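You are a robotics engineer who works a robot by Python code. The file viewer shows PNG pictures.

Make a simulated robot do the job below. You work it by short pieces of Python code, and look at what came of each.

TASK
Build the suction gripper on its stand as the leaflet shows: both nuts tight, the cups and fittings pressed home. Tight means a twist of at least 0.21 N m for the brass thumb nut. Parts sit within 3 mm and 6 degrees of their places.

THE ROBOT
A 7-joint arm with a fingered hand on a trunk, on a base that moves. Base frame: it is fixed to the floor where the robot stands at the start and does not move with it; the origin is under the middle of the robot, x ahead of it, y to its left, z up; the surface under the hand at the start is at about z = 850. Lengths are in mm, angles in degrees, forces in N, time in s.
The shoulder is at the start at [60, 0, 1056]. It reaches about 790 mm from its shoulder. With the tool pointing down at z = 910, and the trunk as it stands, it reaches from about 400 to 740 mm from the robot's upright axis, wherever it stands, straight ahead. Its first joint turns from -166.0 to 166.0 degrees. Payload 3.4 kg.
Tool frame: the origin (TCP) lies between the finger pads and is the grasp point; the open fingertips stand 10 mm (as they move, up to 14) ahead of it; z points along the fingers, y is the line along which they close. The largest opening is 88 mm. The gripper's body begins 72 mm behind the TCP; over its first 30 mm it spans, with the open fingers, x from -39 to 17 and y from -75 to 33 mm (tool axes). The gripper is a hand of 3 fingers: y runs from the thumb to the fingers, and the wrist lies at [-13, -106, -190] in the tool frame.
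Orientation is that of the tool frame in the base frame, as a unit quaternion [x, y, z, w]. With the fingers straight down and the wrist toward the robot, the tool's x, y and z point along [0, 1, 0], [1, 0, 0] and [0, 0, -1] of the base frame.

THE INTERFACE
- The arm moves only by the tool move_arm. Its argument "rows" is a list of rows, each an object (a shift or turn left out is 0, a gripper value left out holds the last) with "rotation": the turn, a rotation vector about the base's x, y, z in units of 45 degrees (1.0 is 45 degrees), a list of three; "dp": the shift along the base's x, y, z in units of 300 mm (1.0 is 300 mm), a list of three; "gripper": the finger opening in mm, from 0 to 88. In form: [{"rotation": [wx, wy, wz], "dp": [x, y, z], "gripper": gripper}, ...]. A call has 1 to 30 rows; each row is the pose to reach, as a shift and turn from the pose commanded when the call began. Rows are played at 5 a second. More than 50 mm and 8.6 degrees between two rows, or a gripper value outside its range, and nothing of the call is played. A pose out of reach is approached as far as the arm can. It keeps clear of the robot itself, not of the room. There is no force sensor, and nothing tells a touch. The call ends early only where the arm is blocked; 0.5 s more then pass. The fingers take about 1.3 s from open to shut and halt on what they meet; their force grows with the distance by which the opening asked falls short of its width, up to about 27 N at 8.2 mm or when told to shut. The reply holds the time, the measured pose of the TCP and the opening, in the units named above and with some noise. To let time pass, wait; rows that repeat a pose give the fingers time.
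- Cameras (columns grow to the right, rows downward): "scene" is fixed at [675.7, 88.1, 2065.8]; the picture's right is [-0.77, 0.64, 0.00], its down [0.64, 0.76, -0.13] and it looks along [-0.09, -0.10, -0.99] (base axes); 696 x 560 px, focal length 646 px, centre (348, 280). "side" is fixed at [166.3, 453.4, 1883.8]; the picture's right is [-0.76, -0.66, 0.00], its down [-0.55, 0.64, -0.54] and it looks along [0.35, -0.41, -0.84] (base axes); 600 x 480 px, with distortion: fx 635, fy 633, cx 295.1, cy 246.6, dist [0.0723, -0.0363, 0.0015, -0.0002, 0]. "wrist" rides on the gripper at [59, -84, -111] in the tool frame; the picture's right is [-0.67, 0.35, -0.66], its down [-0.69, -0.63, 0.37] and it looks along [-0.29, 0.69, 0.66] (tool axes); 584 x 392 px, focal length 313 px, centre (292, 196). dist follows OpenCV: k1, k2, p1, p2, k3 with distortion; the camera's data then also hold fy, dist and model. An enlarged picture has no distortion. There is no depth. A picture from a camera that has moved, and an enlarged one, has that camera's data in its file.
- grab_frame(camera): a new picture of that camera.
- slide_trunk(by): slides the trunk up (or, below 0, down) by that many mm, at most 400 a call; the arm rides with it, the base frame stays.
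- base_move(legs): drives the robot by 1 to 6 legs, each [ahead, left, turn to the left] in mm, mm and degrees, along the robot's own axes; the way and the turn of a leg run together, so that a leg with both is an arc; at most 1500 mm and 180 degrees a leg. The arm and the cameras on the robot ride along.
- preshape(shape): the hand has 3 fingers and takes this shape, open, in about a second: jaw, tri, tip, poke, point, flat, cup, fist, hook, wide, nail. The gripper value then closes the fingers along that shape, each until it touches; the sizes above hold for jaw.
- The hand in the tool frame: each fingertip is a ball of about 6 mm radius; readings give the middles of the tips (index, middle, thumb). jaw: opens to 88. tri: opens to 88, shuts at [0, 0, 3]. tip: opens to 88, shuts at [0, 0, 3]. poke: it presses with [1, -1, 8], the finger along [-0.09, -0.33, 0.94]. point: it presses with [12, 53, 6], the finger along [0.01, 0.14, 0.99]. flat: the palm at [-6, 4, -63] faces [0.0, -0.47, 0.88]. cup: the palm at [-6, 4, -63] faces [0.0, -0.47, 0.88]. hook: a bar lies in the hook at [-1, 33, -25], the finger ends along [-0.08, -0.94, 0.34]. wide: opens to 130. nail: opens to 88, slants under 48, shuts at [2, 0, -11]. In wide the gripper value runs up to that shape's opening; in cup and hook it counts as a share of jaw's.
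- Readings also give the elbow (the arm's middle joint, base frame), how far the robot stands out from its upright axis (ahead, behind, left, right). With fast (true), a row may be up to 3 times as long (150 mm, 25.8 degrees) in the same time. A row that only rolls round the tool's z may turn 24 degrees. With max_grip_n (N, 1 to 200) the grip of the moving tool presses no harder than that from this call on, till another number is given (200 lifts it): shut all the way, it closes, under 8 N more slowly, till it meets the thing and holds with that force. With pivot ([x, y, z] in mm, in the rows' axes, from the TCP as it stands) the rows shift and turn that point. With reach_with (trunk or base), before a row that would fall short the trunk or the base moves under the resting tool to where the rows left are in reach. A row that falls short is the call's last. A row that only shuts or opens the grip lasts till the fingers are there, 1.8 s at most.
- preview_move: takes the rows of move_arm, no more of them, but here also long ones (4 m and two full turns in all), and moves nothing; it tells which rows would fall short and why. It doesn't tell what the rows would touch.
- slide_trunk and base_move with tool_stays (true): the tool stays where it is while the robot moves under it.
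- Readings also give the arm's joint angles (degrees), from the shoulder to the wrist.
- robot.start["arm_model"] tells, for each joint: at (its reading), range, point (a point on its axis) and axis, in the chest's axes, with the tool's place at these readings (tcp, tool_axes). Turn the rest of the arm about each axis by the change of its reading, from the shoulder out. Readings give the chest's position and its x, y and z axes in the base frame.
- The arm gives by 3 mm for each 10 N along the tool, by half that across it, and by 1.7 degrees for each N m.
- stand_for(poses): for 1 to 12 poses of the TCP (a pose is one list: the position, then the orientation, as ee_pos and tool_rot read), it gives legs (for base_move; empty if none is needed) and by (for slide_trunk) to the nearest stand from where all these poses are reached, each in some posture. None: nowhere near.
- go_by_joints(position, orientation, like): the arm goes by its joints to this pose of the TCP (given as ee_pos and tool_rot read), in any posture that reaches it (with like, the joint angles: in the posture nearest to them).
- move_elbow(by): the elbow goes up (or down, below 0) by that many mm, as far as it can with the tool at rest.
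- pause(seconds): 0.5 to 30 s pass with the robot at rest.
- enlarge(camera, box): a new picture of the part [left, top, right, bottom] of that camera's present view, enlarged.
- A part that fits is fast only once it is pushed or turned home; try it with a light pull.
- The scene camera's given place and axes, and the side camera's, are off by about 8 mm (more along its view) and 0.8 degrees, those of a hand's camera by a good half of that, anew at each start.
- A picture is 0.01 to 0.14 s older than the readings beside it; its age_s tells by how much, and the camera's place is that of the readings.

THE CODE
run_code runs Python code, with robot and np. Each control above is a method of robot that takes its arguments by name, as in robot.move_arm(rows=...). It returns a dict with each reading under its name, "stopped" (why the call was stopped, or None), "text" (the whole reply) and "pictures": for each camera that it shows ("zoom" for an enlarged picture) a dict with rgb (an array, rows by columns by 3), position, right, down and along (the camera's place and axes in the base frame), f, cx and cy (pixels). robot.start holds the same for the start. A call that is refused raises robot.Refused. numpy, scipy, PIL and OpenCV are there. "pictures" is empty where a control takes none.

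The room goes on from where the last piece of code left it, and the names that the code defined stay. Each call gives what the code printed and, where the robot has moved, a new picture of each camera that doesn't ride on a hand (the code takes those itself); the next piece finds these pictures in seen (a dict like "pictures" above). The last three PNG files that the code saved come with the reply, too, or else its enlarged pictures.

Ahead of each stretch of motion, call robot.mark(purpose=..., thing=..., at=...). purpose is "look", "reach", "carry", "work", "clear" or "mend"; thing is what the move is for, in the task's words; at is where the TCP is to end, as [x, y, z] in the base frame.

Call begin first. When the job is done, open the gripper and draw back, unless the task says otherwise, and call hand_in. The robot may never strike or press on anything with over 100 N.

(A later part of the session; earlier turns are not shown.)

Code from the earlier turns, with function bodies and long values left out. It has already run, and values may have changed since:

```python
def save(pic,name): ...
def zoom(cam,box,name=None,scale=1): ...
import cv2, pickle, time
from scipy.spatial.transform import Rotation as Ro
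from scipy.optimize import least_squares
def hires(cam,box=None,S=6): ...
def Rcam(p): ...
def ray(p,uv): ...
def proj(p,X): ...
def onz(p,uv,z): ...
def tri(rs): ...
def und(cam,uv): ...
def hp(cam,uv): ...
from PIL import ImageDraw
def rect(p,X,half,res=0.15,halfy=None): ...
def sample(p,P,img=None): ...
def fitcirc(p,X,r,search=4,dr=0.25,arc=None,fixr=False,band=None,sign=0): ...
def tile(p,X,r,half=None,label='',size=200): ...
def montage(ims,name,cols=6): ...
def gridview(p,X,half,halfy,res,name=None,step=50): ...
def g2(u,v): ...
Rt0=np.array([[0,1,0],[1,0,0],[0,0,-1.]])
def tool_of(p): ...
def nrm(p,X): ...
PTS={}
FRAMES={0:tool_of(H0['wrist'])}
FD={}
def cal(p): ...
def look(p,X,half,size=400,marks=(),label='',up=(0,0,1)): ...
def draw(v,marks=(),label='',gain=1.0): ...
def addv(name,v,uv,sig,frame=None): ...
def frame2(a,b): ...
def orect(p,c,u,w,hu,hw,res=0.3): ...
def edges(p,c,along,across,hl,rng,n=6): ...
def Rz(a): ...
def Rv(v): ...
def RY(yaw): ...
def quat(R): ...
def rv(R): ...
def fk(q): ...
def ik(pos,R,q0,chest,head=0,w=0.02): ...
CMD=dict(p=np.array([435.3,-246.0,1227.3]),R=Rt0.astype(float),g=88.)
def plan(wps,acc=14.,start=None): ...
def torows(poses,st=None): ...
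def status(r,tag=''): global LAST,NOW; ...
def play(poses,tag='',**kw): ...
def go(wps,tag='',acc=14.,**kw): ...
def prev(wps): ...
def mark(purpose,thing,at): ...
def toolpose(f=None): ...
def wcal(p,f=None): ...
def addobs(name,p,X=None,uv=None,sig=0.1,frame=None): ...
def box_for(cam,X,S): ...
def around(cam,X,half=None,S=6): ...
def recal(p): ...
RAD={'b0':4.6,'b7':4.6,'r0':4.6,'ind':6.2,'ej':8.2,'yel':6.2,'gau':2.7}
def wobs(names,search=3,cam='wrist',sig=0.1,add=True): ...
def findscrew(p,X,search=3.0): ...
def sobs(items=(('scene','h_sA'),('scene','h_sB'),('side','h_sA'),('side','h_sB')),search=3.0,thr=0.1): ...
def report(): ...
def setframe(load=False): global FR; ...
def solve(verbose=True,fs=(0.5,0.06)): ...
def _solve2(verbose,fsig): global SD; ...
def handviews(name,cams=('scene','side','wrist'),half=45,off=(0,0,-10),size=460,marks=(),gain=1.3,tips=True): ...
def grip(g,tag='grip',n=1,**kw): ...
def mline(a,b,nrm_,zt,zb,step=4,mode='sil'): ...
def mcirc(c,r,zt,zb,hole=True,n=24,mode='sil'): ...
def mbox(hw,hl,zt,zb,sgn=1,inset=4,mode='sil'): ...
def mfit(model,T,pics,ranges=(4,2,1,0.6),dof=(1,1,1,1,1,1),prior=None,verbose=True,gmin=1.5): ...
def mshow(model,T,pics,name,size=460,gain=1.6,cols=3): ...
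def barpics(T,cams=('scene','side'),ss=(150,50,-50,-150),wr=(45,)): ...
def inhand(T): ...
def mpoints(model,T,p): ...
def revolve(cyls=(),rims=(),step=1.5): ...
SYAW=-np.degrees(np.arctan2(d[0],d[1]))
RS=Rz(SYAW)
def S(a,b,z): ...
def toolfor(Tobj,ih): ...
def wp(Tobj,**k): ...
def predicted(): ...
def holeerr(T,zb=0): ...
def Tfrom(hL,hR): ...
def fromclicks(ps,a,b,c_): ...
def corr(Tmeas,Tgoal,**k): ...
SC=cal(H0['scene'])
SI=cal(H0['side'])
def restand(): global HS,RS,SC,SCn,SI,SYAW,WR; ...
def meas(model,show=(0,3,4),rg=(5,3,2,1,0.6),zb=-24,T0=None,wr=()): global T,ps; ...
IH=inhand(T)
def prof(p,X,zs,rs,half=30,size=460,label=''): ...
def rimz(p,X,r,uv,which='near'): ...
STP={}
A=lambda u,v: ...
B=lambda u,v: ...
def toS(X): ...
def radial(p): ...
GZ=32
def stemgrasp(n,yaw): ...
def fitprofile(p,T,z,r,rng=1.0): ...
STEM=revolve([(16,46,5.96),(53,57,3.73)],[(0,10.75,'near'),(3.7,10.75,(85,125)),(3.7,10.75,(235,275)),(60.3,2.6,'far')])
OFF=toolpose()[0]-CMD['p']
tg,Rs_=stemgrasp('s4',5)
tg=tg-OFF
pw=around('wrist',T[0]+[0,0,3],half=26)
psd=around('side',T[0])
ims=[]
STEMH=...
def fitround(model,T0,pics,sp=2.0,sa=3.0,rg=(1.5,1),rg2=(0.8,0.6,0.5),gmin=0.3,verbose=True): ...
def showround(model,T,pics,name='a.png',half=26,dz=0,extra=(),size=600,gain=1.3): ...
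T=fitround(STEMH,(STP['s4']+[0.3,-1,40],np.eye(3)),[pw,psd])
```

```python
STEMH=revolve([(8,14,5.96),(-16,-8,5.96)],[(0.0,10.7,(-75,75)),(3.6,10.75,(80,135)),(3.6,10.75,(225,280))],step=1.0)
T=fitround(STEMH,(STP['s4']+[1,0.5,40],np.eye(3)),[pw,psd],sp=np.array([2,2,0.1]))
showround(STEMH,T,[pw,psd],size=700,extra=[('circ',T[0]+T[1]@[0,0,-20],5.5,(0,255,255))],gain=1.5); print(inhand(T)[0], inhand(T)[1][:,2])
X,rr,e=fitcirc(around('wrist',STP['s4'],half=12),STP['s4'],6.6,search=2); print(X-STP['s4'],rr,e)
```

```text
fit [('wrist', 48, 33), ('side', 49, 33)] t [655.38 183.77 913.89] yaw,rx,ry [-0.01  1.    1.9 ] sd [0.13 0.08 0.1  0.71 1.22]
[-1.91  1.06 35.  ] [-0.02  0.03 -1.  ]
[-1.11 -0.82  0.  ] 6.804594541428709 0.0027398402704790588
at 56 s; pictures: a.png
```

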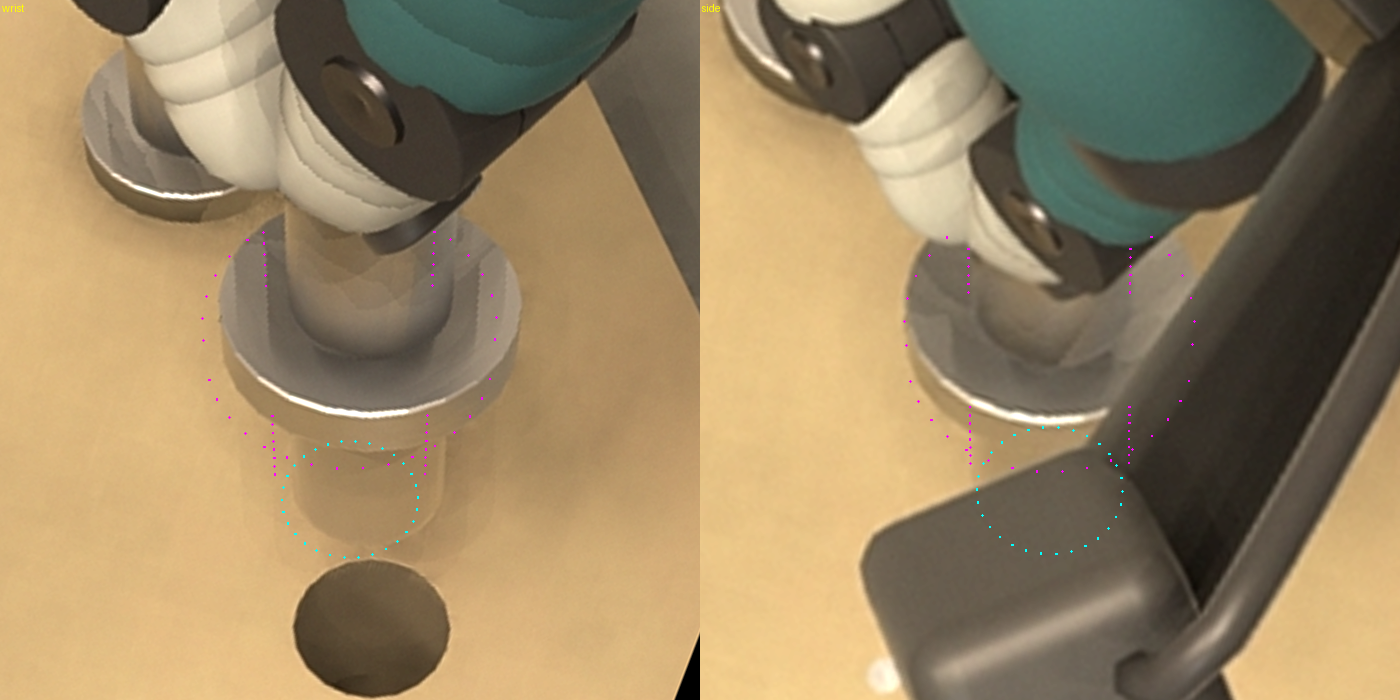

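```python
def loc(circles=(),screws=(('scene','h_sA'),('side','h_sA'),('scene','h_sB')),search=2.5,name=None,sp=(1.5,1.5,1.0)):
    """new frame; solves the tool's position from circles in the wrist picture and screws in the fixed cameras"""
    global OFF
    setframe(); FD[FR][:3]=OFF; t0,R=toolpose(); ims=[]; C=[]
    for c in circles:
        X,r=(PTS[c],RAD[c]) if isinstance(c,str) else c[:2]; arc=None if isinstance(c,str) or len(c)<3 else c[2]
        if not box_for('wrist',X,6)[1]: continue
        p=around('wrist',X,half=r+search+2); Y,rr,e=fitcirc(p,X,r,search=search,dr=0.02,arc=arc,fixr=arc is not None)
        ok=e<0.08 and abs(rr-r)<0.2; d=Y-p['position']; d/=np.linalg.norm(d)
        if ok: C.append((X-(p['position']-t0),d,0.1))
        ims.append(tile(p,Y,rr,label='%s %.2f %.2f %s'%(c if isinstance(c,str) else '',rr,e,'' if ok else 'BAD'),size=170))
    pics={}
    for cam,n in screws:
        if cam not in pics: pics[cam]=around(cam,t0+R@(PTS['h_sA']+PTS['h_sB'])/2)
        v,uv,s=findscrew(pics[cam],t0+R@PTS[n],search); ok=s>(0.22 if cam=='scene' else 0.15)
        if ok: o,d=ray(v,uv); C.append((o-R@PTS[n],d,0.3))
        im=draw(v,[],'%s %s %.2f %s'%(cam,n,s,'' if ok else 'BAD'),1.8); dd=ImageDraw.Draw(im); dd.line([uv[0]-3,uv[1],uv[0]+3,uv[1]],fill=(255,0,255)); dd.line([uv[0],uv[1]-3,uv[0],uv[1]+3],fill=(255,0,255)); ims.append(im.resize((170,170)))
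    def f(t):
        e=[np.cross(t-o,d)/s for o,d,s in C]; e=[x*np.sqrt(np.log1p(x@x/6+1e-9)/(x@x/6+1e-9)) for x in e]
        return np.concatenate(e+[(t-t0)/np.array(sp)])
    s=least_squares(f,t0); FD[FR][:3]=s.x-FRAMES[FR][0]; OFF=FD[FR][:3].copy()
    print('loc off',OFF,'n',len(C),'res',[round(float(np.linalg.norm(np.cross(s.x-o,d))),2) for o,d,_ in C],'sd',np.sqrt(np.diag(np.linalg.inv(s.jac.T@s.jac))))
    if name and ims: montage(ims,name,9)
    return ims
def coarse(model,T0,pics,rng=3.0,step=0.25,axes=None):
    a=np.arange(-rng,rng+1e-6,step); G=np.stack(np.meshgrid(a,a,indexing='ij'),-1).reshape(-1,2); D=np.c_[G,np.zeros(len(G))]; sc=np.zeros(len(G))
    for p in pics:
        P,Tn=mpoints(model,T0,p); W=T0[0]+P@T0[1].T; uv=proj(p,W); tn=proj(p,W+0.1*Tn@T0[1].T)-uv; tn/=np.linalg.norm(tn,axis=1,keepdims=True); nn=np.stack([tn[:,1],-tn[:,0]],-1)
        k=p['f']/np.linalg.norm(T0[0]-p['position'])
        im=cv2.GaussianBlur(np.sqrt(p['rgb'].astype(np.float32)+6)*16,(0,0),max(0.15*k,0.8)); gx=cv2.Sobel(im,cv2.CV_32F,1,0)*k/8; gy=cv2.Sobel(im,cv2.CV_32F,0,1)*k/8
        Q=(proj(p,W[None]+D[:,None])-0.5).astype(np.float32)
        g=cv2.remap(gx,Q[...,0],Q[...,1],cv2.INTER_LINEAR)*nn[None,:,0,None]+cv2.remap(gy,Q[...,0],Q[...,1],cv2.INTER_LINEAR)*nn[None,:,1,None]
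        sc+=np.sqrt(np.minimum(np.linalg.norm(g,axis=-1),80)).mean(1)
    return T0[0]+D[np.argmax(sc)],T0[1]
loc([(STP['s4'],6.8)],name='b.png')
pw=around('wrist',T[0]+[0,0,3],half=26); psd=around('side',T[0])
t,R=toolpose(); T0=coarse(STEMH,(t+R@[-2,0,35.],np.eye(3)),[pw])
T=fitround(STEMH,T0,[pw,psd],sp=np.array([2,2,0.5]),rg=(0.6,),rg2=(0.5,0.4))
showround(STEMH,T,[pw,psd],size=700,extra=[('circ',T[0]+T[1]@[0,0,-20],5.5,(0,255,255))],gain=1.5); print(inhand(T)[0], inhand(T)[1][:,2])
```

```text
loc off [-0.2   0.68  0.41] n 3 res [0.04, 0.13, 0.3] sd [0.21 0.15 0.45]
  fit [('wrist', 52, 43), ('side', 53, 45)] t [656.48 182.96 914.71] yaw,rx,ry [-0.01  0.94  1.24] sd [0.25 0.14 0.38 0.5  0.81]
[-3.43  0.83 33.88] [-0.01  0.02 -1.  ]
at 56 s; pictures: b.png, a.png
```

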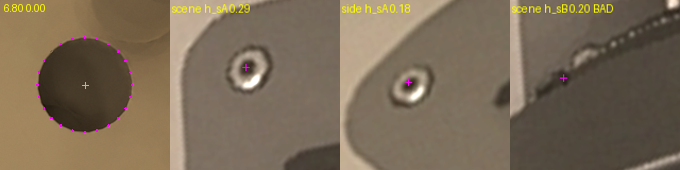

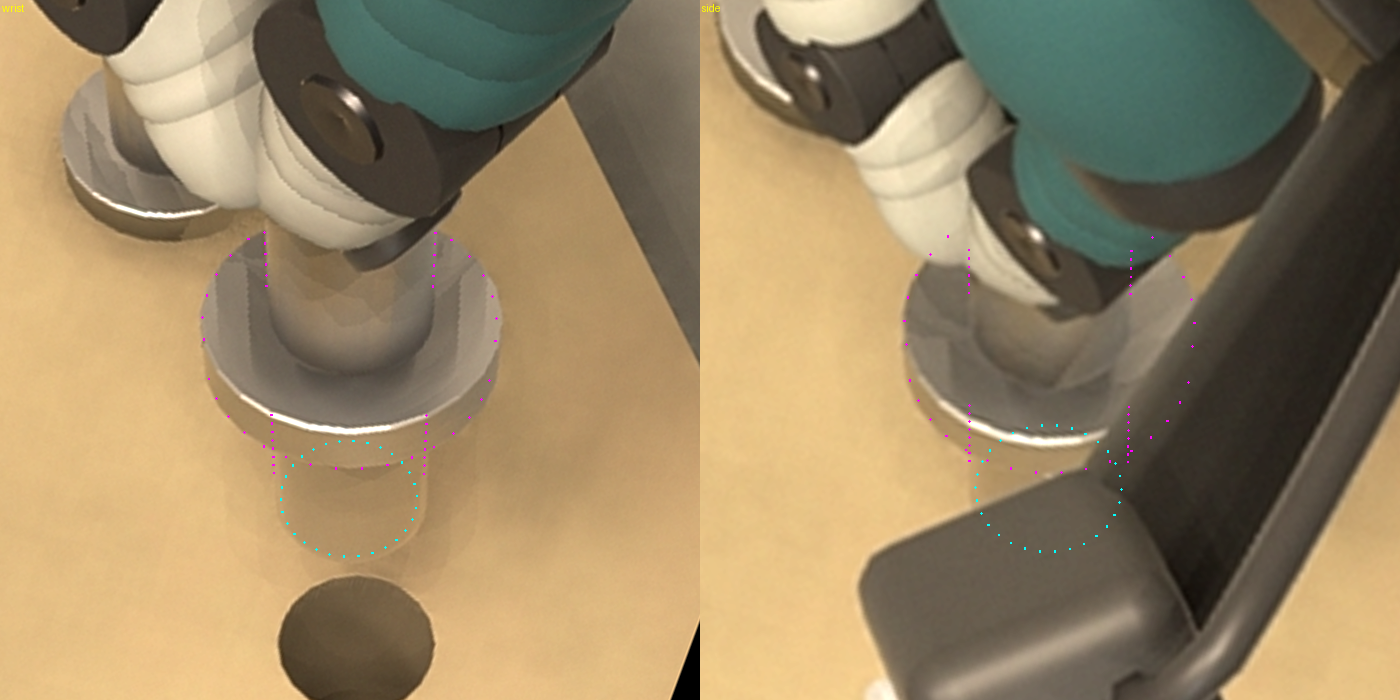

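```python
def upright(Robj,Rtool,yaw):
    """tool rotation with the given yaw that makes the held round part's axis vertical"""
    ax=Rtool.T@Robj[:,2]; R=RY(yaw); a=R@ax; c=np.cross(a,[0,0,1.]); return Ro.from_rotvec(c/max(np.linalg.norm(c),1e-9)*np.arcsin(min(np.linalg.norm(c),1))).as_matrix()@R
def heldwp(X,R,**k): return dict(p=np.array(X,float)-R@IH[0]-OFF,R=R,**k)
IH=inhand(T)
Rp=upright(T[1],toolpose()[1],SYAW)
H=PTS['c6']
wps=[heldwp(S(75,215,965),RY(0),r=50),heldwp(H+RS@[8,30,42],Rp,r=30),heldwp(H+[0,0,25],Rp,v=20)]
prev(wps); go(wps,'over')
def meas_stem(circles,cams=('wrist','side'),name='a.png',sz=0.5):
    global T
    loc(circles,name='b.png'); T0=predicted()
    pics=[around(c,T0[0]+[0,0,-6],half=28) for c in cams]
    T0=coarse(STEMH,T0,pics[:1],rng=2.0)
    T=fitround(STEMH,T0,pics,sp=np.array([2,2,sz]),rg=(0.6,),rg2=(0.5,0.4))
    showround(STEMH,T,pics,name,size=600,dz=-6,extra=[('circ',T[0]+T[1]@[0,0,-20],5.5,(0,255,255)),('circ',H,6.55,(255,255,0))],gain=1.5)
    print('in hand',inhand(T)[0],inhand(T)[1][:,2],'| end-hole',T[0]+T[1]@[0,0,-20]-H,'tilt',np.degrees(T[1][:2,2]))
meas_stem(['c5','c4',(H,6.55,None)])
```

```text
13 rows; every row is in reach
over t 59.3 stop None | tool [ 477.29 -174.82  986.8 ] ee-tool [ 0.01 -2.18  0.1 ] tool-cmd [-0.75 -0.33 -0.33] [-0.06  0.06  0.35] | w 1.8 [[4.6, -0.2, 0.5], [-9.7, 10.7, 4.4], [-0.4, -5.6, 2.0]] | q [25.7, -13.1, -16.3, 116.6, 19.5, 43.5, -39.8] chest [104.7, 40.7, 955.1]
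    ["joints allow a turn about the tool's z of: [150.0, -110.0]"]
loc off [-0.2  -0.35 -0.84] n 6 res [0.02, 0.08, 0.11, 0.03, 0.04, 0.07] sd [0.1  0.08 0.21]
  fit [('wrist', 52, 46), ('side', 55, 44)] t [ 477.77 -179.28  953.34] yaw,rx,ry [-18.39  -0.97  -2.05] sd [0.11 0.09 0.21 0.37 0.44]
in hand [-3.81  0.44 33.03] [ 0.   -0.02 -1.  ] | end-hole [ 0.08 -1.87  4.62] tilt [-1.64  1.56]
at 59 s; pictures: scene, side, b.png, a.png
```

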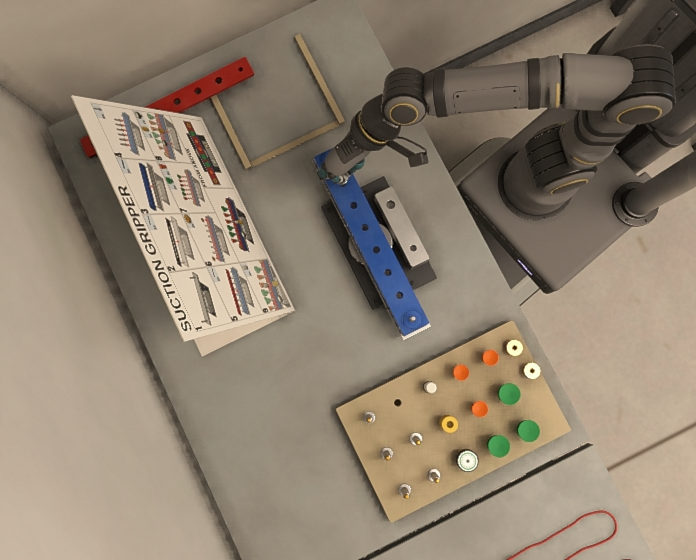

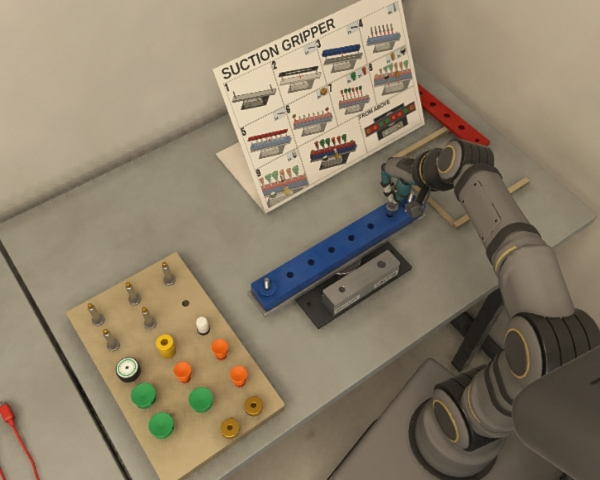

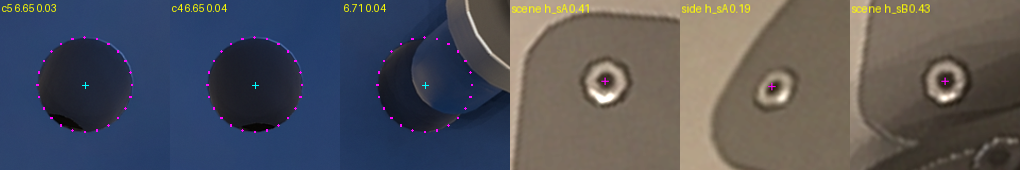

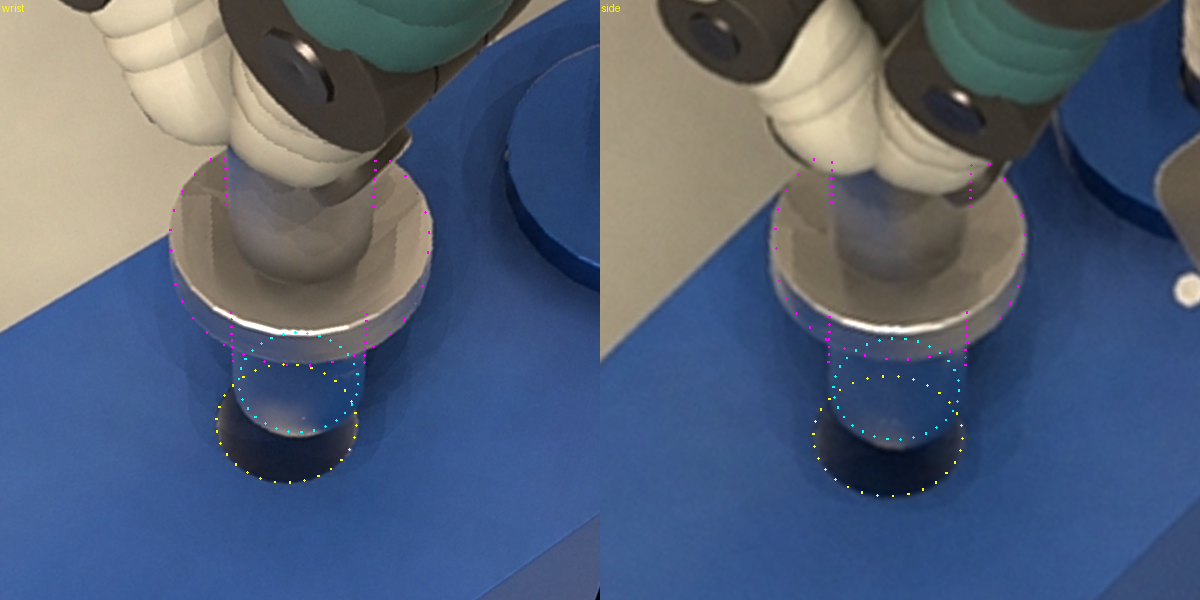

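```python
def mkstem(rc=10.95,zt=3.5,zb=0.4,ze=-19.3):
    return revolve([(8,14,6),(-16,-8,6)],[(zb,rc,(-75,75)),(zt,rc,(80,135)),(zt,rc,(225,280)),(ze,5.9,(-60,60))],step=1.0)
STEMH=mkstem()
pics=[around(c,T[0]+[0,0,-6],half=28) for c in ('wrist','side','scene')]
T0=coarse(STEMH,(T[0]+[0,0,-1.5],np.eye(3)),pics,rng=2.0)
T=fitround(STEMH,T0,pics,sp=np.array([2,2,1]),rg=(0.6,),rg2=(0.5,0.4))
showround(STEMH,T,pics,'a.png',size=600,dz=-6,extra=[('circ',H,6.55,(255,255,0))],gain=1.5)
print('in hand',inhand(T)[0],inhand(T)[1][:,2],'| end-hole',T[0]+T[1]@[0,0,-20]-H,'tilt',np.degrees(T[1][:2,2]))
```

```text
fit [('wrist', 67, 64), ('side', 68, 63), ('scene', 52, 40)] t [ 478.02 -179.59  952.62] yaw,rx,ry [-0.   -0.43 -0.78] sd [0.03 0.04 0.07 0.12 0.1 ]
in hand [-4.04  0.74 33.75] [-0.01  0.   -1.  ] | end-hole [ 0.03 -1.78  3.89] tilt [-0.78  0.43]
at 59 s; pictures: a.png
```

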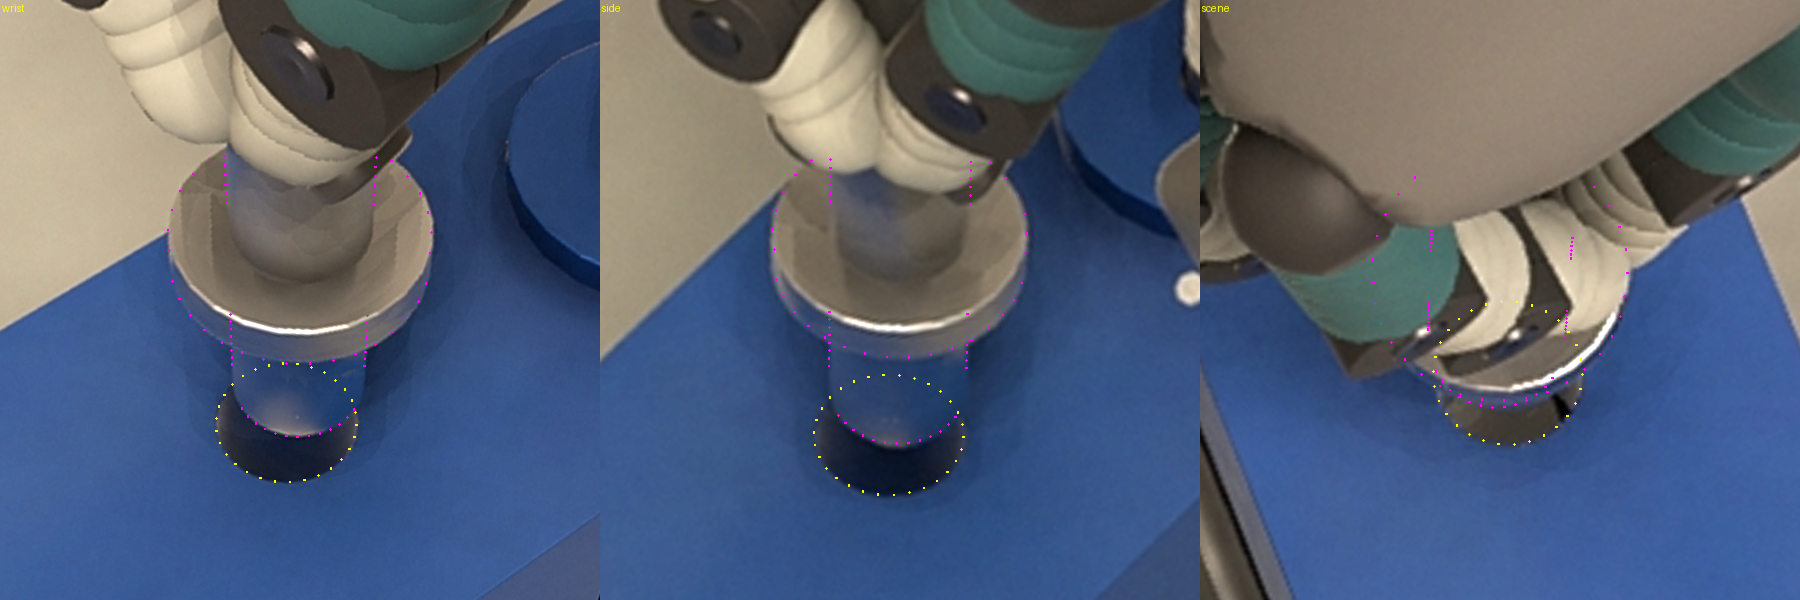

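```python
def straight(T):
    a=T[1][:,2]; c=np.cross(a,[0,0,1.]); return Ro.from_rotvec(c).as_matrix()@T[1]
IH=inhand(T); Ru=straight(T)
go([corr(T,(H+[0,0,22],Ru),v=2,r=0.5),corr(T,(H+[0,0,14],Ru),v=3,r=0.5),corr(T,(H+[0,0,0.0],Ru),v=6)],'insert',acc=3)
STEMS=revolve([(8,14,6)],[(0.4,10.95,(-75,75)),(3.5,10.95,(80,135)),(3.5,10.95,(225,280))],step=1.0)
def check_stem(circles,cams=('wrist','side','scene')):
    global T
    loc(circles); T0=predicted()
    pics=[around(c,T0[0]+[0,0,3],half=28) for c in cams]
    T0=coarse(STEMS,(H+[0,0,0.2],np.eye(3)),pics[:2],rng=1.0)
    T=fitround(STEMS,T0,pics,sp=np.array([2,2,2]),rg=(0.8,),rg2=(0.5,0.4))
    showround(STEMS,T,pics,'a.png',size=500,dz=3,gain=1.5)
    print('in hand',inhand(T)[0],'| collar-hole',T[0]-H,'tilt',np.degrees(T[1][:2,2]))
check_stem(['c5'])
```

```text
insert t 61.7 stop None | tool [ 479.56 -174.79  964.35] ee-tool [-1.26 -0.01 -0.15] tool-cmd [ 0.81 -1.66  1.07] [ 0.21 -0.15  0.26] | w 1.1 [[4.9, -1.0, 1.5], [-8.9, 11.5, 4.4], [-0.4, -5.4, 3.3]] | q [25.1, -11.6, -16.8, 119.1, 21.0, 40.5, -41.5] chest [104.8, 40.7, 955.1]
    ["joints allow a turn about the tool's z of: [160.0, -120.0]"]
loc off [ 0.02 -0.48  0.9 ] n 4 res [0.06, 0.12, 0.19, 0.17] sd [0.15 0.12 0.3 ]
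  fit [('wrist', 37, 37), ('side', 38, 35), ('scene', 27, 21)] t [ 479.06 -178.69  929.66] yaw,rx,ry [-0.02 -1.68 -1.25] sd [0.05 0.07 0.11 0.5  0.4 ]
in hand [-4.65  1.34 34.55] | collar-hole [ 0.8  -0.73  0.92] tilt [-1.25  1.68]
at 62 s; pictures: scene, side, a.png
```

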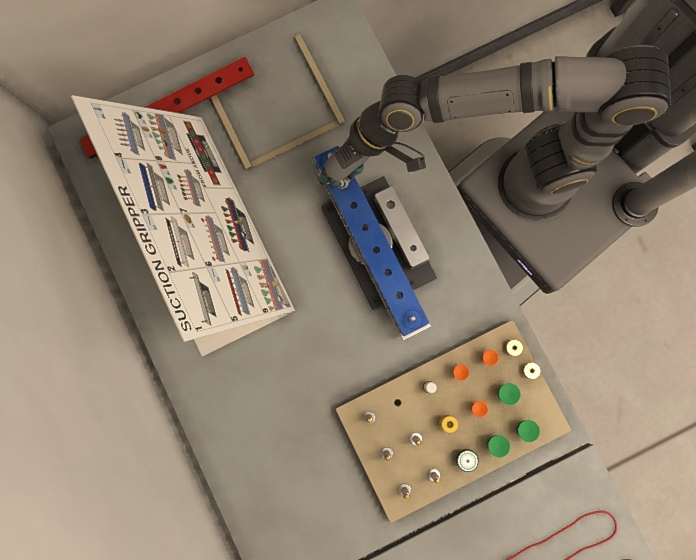

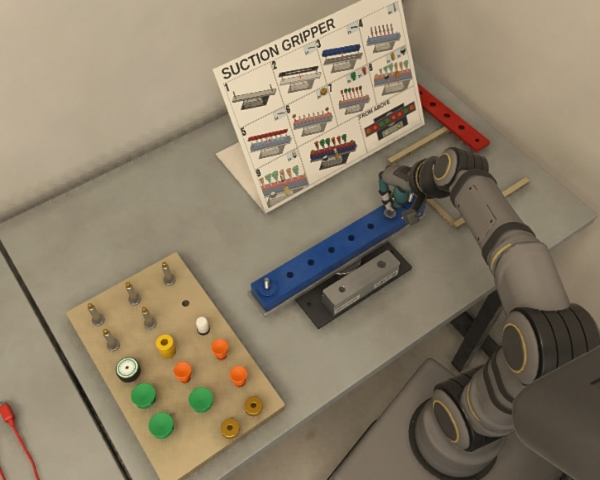

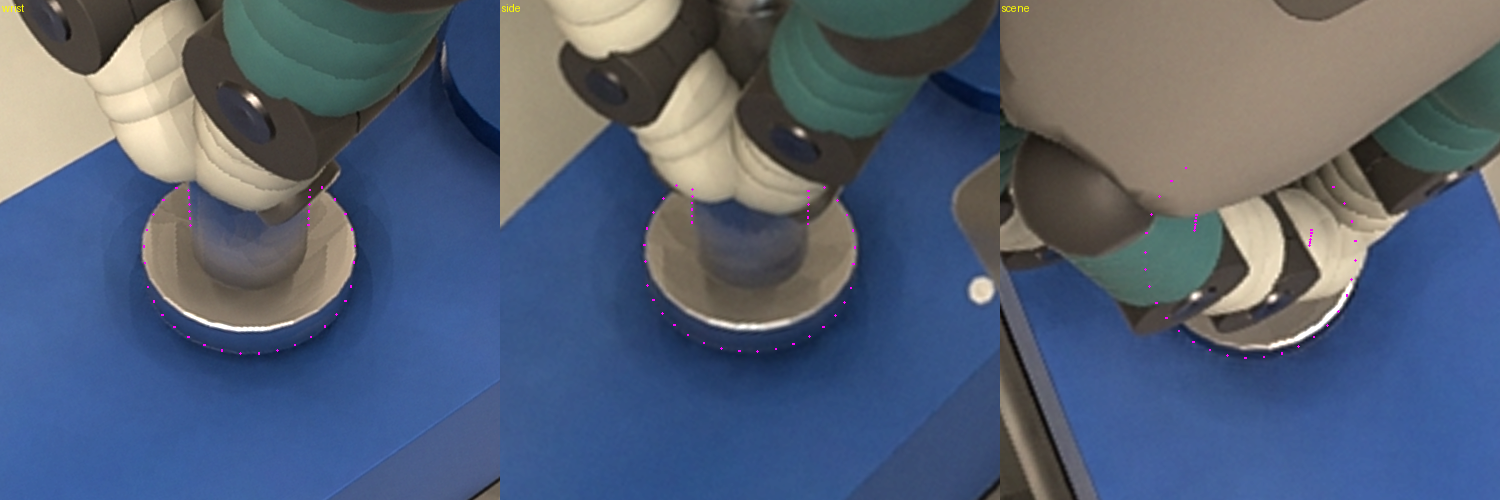

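```python
def leave_to(tg,R,g,rise=48,via=None,**kw):
    p0=CMD['p'].copy()
    wps=[dict(p=p0+[0,0,rise+8],v=24,r=16)]+(via or [])+[dict(p=tg,R=R,g=g)]
    return go(wps,'to next',**kw)
def stemgrasp(n,yaw,c=(0,0)):
    R=RY(yaw); return STP[n]+[0,0,GZ+3]-R@np.array([c[0],c[1],0]),R
mark('clear','stem',CMD['p']+[0,0,50])
grip(28,'open')
tg,Rs_=stemgrasp('s1',5)
mark('reach','stem',tg)
leave_to(tg+[0,0,48],Rs_,60,via=[dict(p=S(115,190,1005),R=RY(0),r=50,g=50)])
r=robot.preshape(shape='tri'); CMD['g']=88.; status(r,'tri')
loc([(STP['s4'],6.8)],name='b.png')
SEATED={}
def seated(i,cams=('side','scene'),name=None):
    H=PTS['c%d'%i]; pics=[around(c,H+[0,0,30]) for c in cams]
    T=fitround(STEM2,(H+[0,0,0],np.eye(3)),pics,sp=1.5,rg=(1.2,),rg2=(1,0.6,0.5)); SEATED[i]=T
    print(i,'collar-hole',T[0]-H,'top-hole',T[0]+T[1]@[0,0,60.3]-H)
    if name: showround(STEM2,T,pics,name,half=34,dz=30,size=450)
    return T,pics
STEM2=revolve([(16,46,5.98),(53,57,3.73)],[(0.4,10.95,(-75,75)),(3.5,10.95,(80,125)),(3.5,10.95,(235,280)),(60.3,2.6,'far')])
seated(6,name='a.png');
```

```text
open t 63.2 stop None | tool [ 479.68 -174.82  964.59] ee-tool [-1.28  0.02 -0.19] tool-cmd [ 0.93 -1.7   1.3 ] [ 0.19 -0.16  0.26] | w 27.0 [[5.3, 18.6, 2.8], [-9.4, 19.8, 3.5], [-0.1, -20.3, 2.9]] | q [25.1, -11.6, -16.8, 119.1, 21.0, 40.5, -41.5] chest [104.7, 40.7, 955.1]
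    ["joints allow a turn about the tool's z of: [160.0, -120.0]"]
to next t 66.8 stop None | tool [712.32 167.48 956.83] ee-tool [-0.62 -0.58 -0.33] tool-cmd [ 1.81 -2.64 -0.03] [-0.12 -0.21  0.11] | w 60.7 [[5.7, 35.1, 2.8], [-8.8, 36.5, 2.9], [-0.3, -37.7, 3.3]] | q [-0.8, 26.3, 17.6, 76.2, -19.6, 42.8, 19.3] chest [105.3, 41.1, 954.9]
    ["joints allow a turn about the tool's z of: [70.0, -70.0]"]
tri t 67.7 stop None | tool [711.63 166.51 958.68] ee-tool [ 0.57  0.19 -1.88] tool-cmd [ 1.12 -3.61  1.82] [-0.09 -0.13 -0.05] | w 82.3 [[6.9, 48.3, 2.6], [-6.6, 49.1, 4.0], [0.2, -49.5, 0.9]] | q [-0.8, 26.3, 17.6, 76.1, -19.5, 43.0, 19.2] chest [105.3, 41.1, 954.9]
loc off [ 0.12 -0.92  0.22] n 3 res [0.02, 0.1, 0.12] sd [0.13 0.13 0.51]
  fit [('side', 84, 83), ('scene', 82, 74)] t [ 478.71 -178.59  928.75] yaw,rx,ry [ 0.    0.14 -0.03] sd [0.03 0.04 0.07 0.06 0.05]
6 collar-hole [ 0.45 -0.63  0.01] top-hole [ 0.41 -0.77 60.31]
at 68 s; pictures: scene, side, b.png, a.png
```

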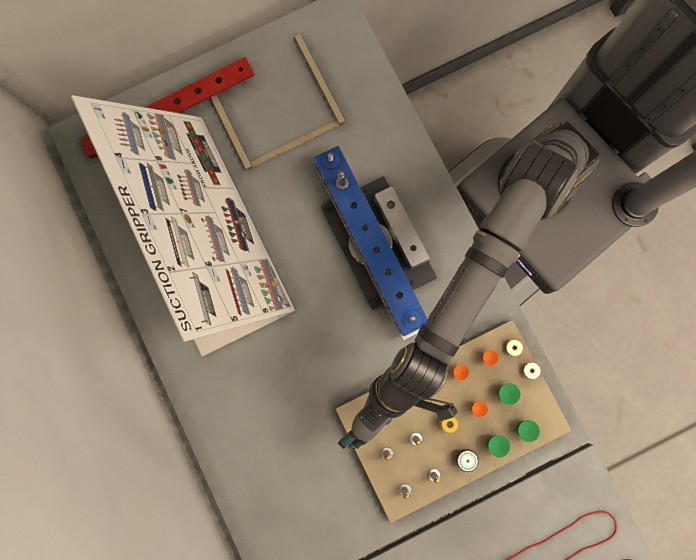

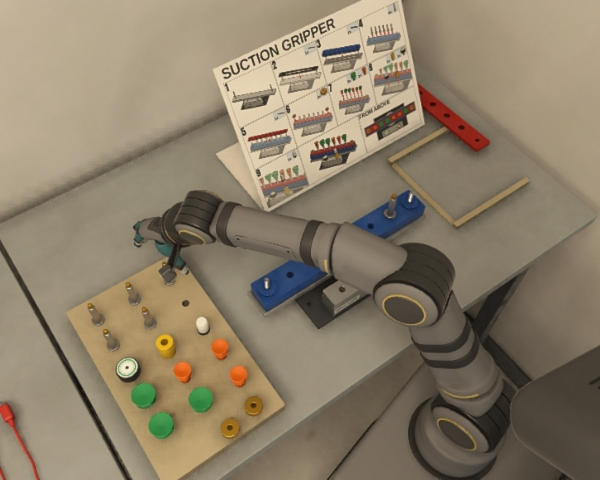

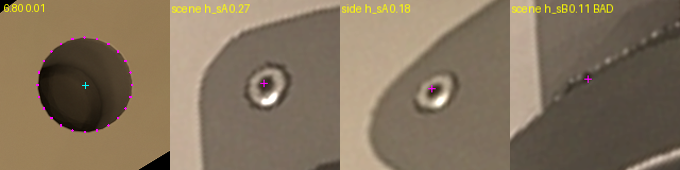

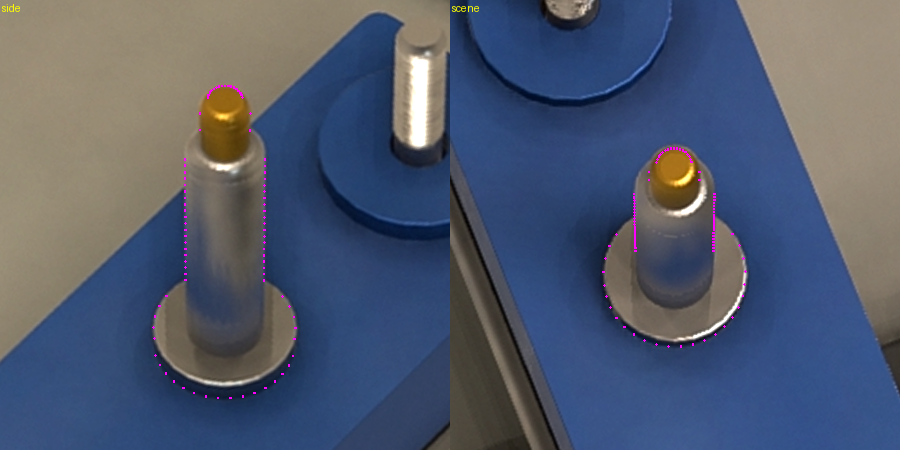

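```python
def pick_stem(n,yaw,force=12,c=(0,0),g=26):
    global IH
    tg,R=stemgrasp(n,yaw,c); tg=tg-OFF
    go([dict(p=tg,R=R,g=g,v=14)],'down')
    grip(0,max_grip_n=force)
    return tg
tg=pick_stem('s1',5)
mark('carry','stem',PTS['c5']+[0,0,35])
go([dict(p=tg+[0,0,36],v=12)],'lift',acc=6)
IH=(np.array([0,0,35.]),Rt0.T@Rz(0)); H=STP['s1']
meas_stem([(STP['s1'],6.8)])
```

```text
down t 69.3 stop None | tool [709.8  170.08 909.38] ee-tool [ 2.   -0.68 -0.58] tool-cmd [-0.59 -0.96  0.75] [-0.13 -0.04 -0.01] | w 29.4 [[7.0, 22.0, 2.7], [-7.6, 19.1, 2.4], [0.2, -18.1, 1.4]] | q [-2.2, 27.9, 15.5, 82.6, -21.9, 35.1, 22.6] chest [105.3, 41.1, 954.9]
    ["joints allow a turn about the tool's z of: [80.0, -80.0]"]
grip t 71.0 stop None | tool [709.85 169.98 909.24] ee-tool [ 2.05 -0.68 -0.54] tool-cmd [-0.54 -1.06  0.61] [-0.12 -0.02 -0.02] | w 7.5 [[6.4, 4.1, 2.9], [-7.1, 8.4, 2.6], [0.9, -9.9, 2.1]] | q [-2.2, 27.9, 15.5, 82.6, -21.9, 35.1, 22.6] chest [105.3, 41.1, 954.9]
    ["joints allow a turn about the tool's z of: [80.0, -80.0]"]
lift t 72.4 stop None | tool [712.22 168.96 946.07] ee-tool [-0.22  0.04  0.13] tool-cmd [ 1.83 -2.08  1.44] [ 0.05 -0.2  -0.12] | w 4.4 [[6.8, 0.4, 2.3], [-9.2, 9.3, 3.9], [1.4, -8.4, 1.8]] | q [-1.5, 26.6, 16.7, 77.7, -19.9, 41.0, 20.0] chest [105.3, 41.1, 954.9]
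    ["joints allow a turn about the tool's z of: [70.0, -70.0]"]
loc off [ 0.31 -0.15  0.41] n 3 res [0.03, 0.15, 0.21] sd [0.23 0.15 0.47]
  fit [('wrist', 66, 61), ('side', 56, 51)] t [710.33 169.06 910.63] yaw,rx,ry [4.88 0.93 0.35] sd [0.17 0.12 0.31 0.16 0.2 ]
in hand [-1.81 -0.65 34.42] [-0.02  0.01 -1.  ] | end-hole [-0.33 -0.75 16.78] tilt [ 0.43 -0.9 ]
at 72 s; pictures: scene, side, b.png, a.png
```

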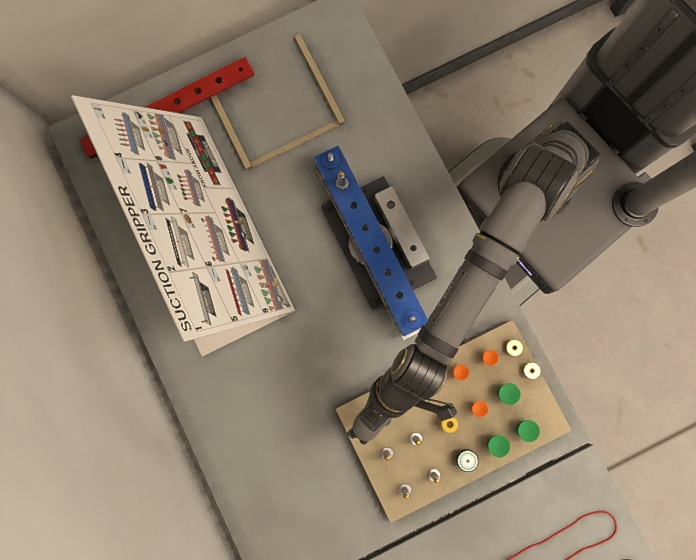

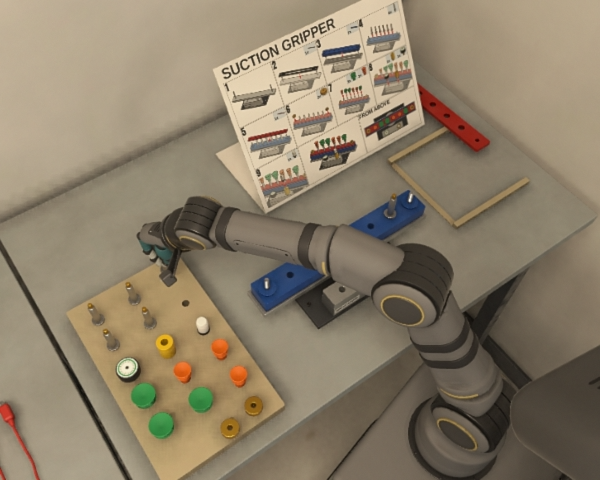

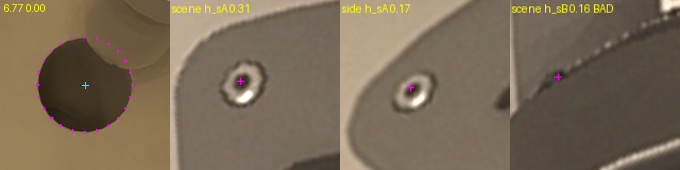

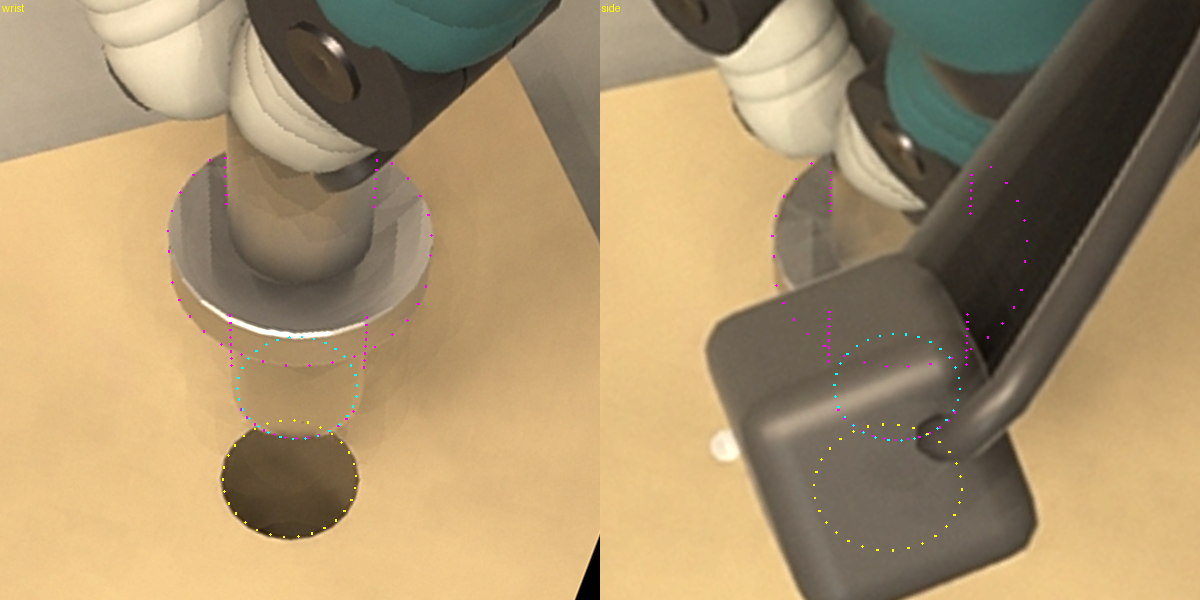

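```python
def carry_stem(i,pre=(),**kw):
    global H,IH
    H=PTS['c%d'%i]; Rp=upright(predicted()[1],toolpose()[1],SYAW) if not pre else RY(SYAW)
    b=toS(H)[1]
    wps=list(pre)+[heldwp(S(85,max(215,b+110),968),RY(0),r=50),heldwp(H+RS@[14,24,42],Rp,r=30),heldwp(H+[0,0,25],Rp,v=20)]
    go(wps,'over',**kw)
IH=inhand(T)
carry_stem(5,max_grip_n=7)
meas_stem(['c4','c3',(H,6.55,None)],cams=('wrist','side','scene'),sz=0.7)
```

```text
over t 75.6 stop None | tool [ 488.3  -132.46  990.14] ee-tool [ 2.1  -0.24 -0.44] tool-cmd [-1.18 -0.63  2.44] [ 0.04 -0.11  0.04] | w 4.8 [[7.2, 3.3, 3.8], [-7.7, 8.5, 3.7], [-0.5, -9.9, 2.3]] | q [19.4, -17.2, -13.7, 119.7, 11.4, 41.7, -26.5] chest [104.7, 40.8, 954.9]
    ["joints allow a turn about the tool's z of: [150.0, -120.0]"]
loc off [-0.07  0.07  0.52] n 6 res [0.01, 0.04, 0.04, 0.05, 0.12, 0.05] sd [0.1  0.07 0.21]
  fit [('wrist', 61, 52), ('side', 63, 55), ('scene', 58, 52)] t [ 488.41 -135.32  953.58] yaw,rx,ry [-13.7   -0.55  -1.05] sd [0.03 0.03 0.09 0.13 0.14]
in hand [-3.18 -0.52 34.69] [-0.   -0.01 -1.  ] | end-hole [-0.2  -1.4   4.85] tilt [-0.89  0.78]
at 76 s; pictures: scene, side, b.png, a.png
```

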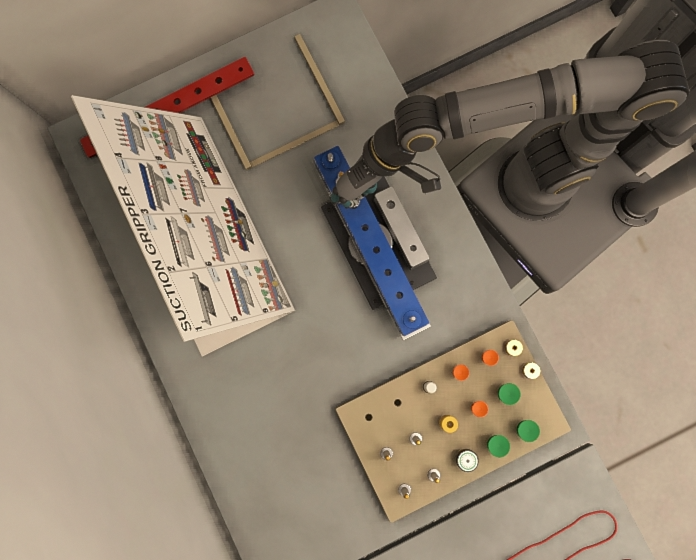

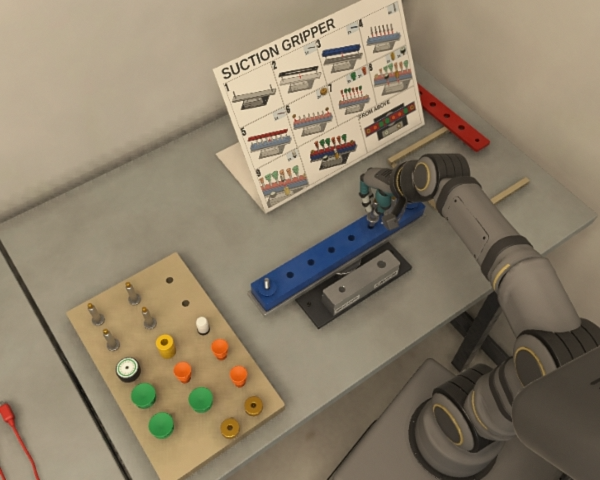

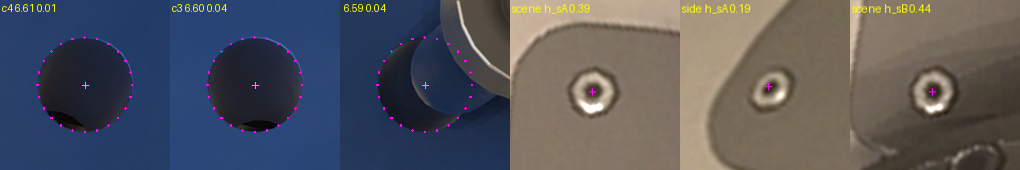

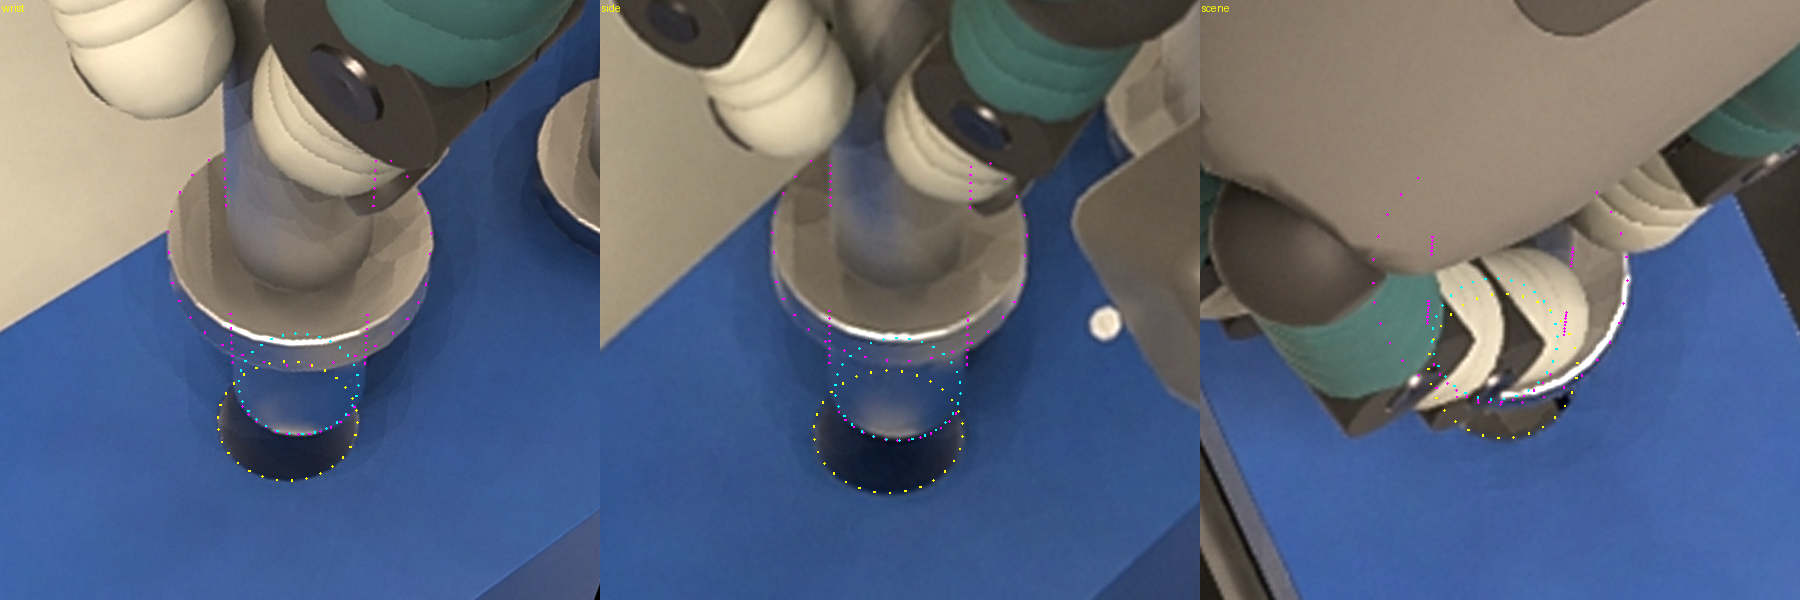

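```python
def fit_held_stem(cams=('wrist','side','scene'),sz=0.6,name='a.png'):
    global T
    T0=predicted(); pics=[around(c,T0[0]+[0,0,-6],half=28) for c in cams]
    COL=revolve([],[(0.4,10.95,(-75,75)),(3.5,10.95,(80,135)),(3.5,10.95,(225,280))])
    END=revolve([(3,11,6)],[(0.7,5.9,(-60,60))],step=1.0)
    c=coarse(COL,(T0[0],np.eye(3)),pics[:2],rng=3.0,step=0.15)[0]; e=coarse(END,(c-[0,0,20],np.eye(3)),pics[:2],rng=1.5,step=0.15)[0]
    a=(c-e)/np.linalg.norm(c-e); T0=(c,Ro.from_rotvec(np.cross([0,0,1.],a)).as_matrix())
    T=fitround(STEMH,T0,pics,sp=np.array([2,2,sz]),rg=(0.5,),rg2=(0.5,0.4))
    showround(STEMH,T,pics,name,size=500,dz=-6,extra=[('circ',H,6.55,(255,255,0))],gain=1.5)
    print('in hand',inhand(T)[0],inhand(T)[1][:,2],'| end-hole',T[0]+T[1]@[0,0,-20]-H,'tilt',np.degrees(T[1][:2,2]))
IH=inhand(T); fit_held_stem()
```

```text
fit [('wrist', 60, 56), ('side', 64, 56), ('scene', 57, 49)] t [ 489.4  -136.55  953.35] yaw,rx,ry [-0.06  3.06  2.21] sd [0.03 0.05 0.09 0.12 0.11]
in hand [-4.14  0.73 34.95] [-0.06  0.06 -1.  ] | end-hole [-0.29 -1.29  4.67] tilt [ 2.2  -3.05]
at 76 s; pictures: a.png
```

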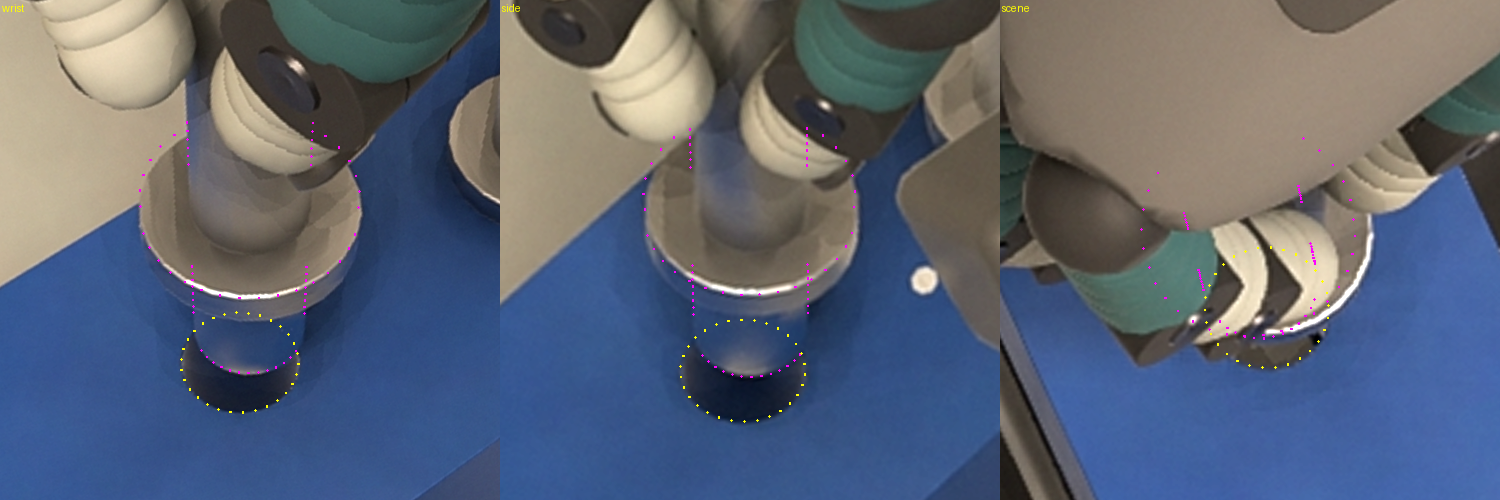

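```python
CR=[(0.2,10.95,(-75,75)),(3.7,10.95,(80,135)),(3.7,10.95,(225,280)),(3.7,10.95,(-45,45)),(4.2,10.5,(-45,45))]
STEMH=revolve([(8,14,6),(-16,-8,6)],CR+[(-19.3,5.9,(-60,60))],step=1.0); STEMS=revolve([(8,14,6)],CR,step=1.0)
def fit_held_stem(cams=('wrist','side','scene'),sz=0.6,name='a.png'):
    global T
    T0=predicted(); pics=[around(c,T0[0]+[0,0,-6],half=28) for c in cams]
    COL=revolve([],CR); END=revolve([(3,11,6)],[(0.7,5.9,(-60,60))],step=1.0)
    c=coarse(COL,(T0[0],np.eye(3)),pics[:2],rng=3.0,step=0.15)[0]; e=coarse(END,(c-[0,0,20],np.eye(3)),pics[:2],rng=1.5,step=0.15)[0]
    a=(c-e)/np.linalg.norm(c-e); T0=(c,Ro.from_rotvec(np.cross([0,0,1.],a)).as_matrix())
    T=fitround(STEMH,T0,pics,sp=np.array([2,2,sz]),rg=(0.4,),rg2=(0.4,0.3))
    showround(STEMH,T,pics,name,size=500,dz=-6,extra=[('circ',H,6.55,(255,255,0))],gain=1.5)
    print('in hand',inhand(T)[0],inhand(T)[1][:,2],'| end-hole',T[0]+T[1]@[0,0,-20]-H,'tilt',np.degrees(T[1][:2,2]))
fit_held_stem()
```

```text
fit [('wrist', 86, 76), ('side', 87, 80), ('scene', 69, 68)] t [ 488.3  -135.12  953.55] yaw,rx,ry [-0.02 -1.64 -1.51] sd [0.02 0.03 0.07 0.1  0.1 ]
in hand [-3.02 -0.68 34.72] [ 0.01 -0.02 -1.  ] | end-hole [-0.09 -1.5   4.83] tilt [-1.51  1.64]
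at 76 s; pictures: a.png
```

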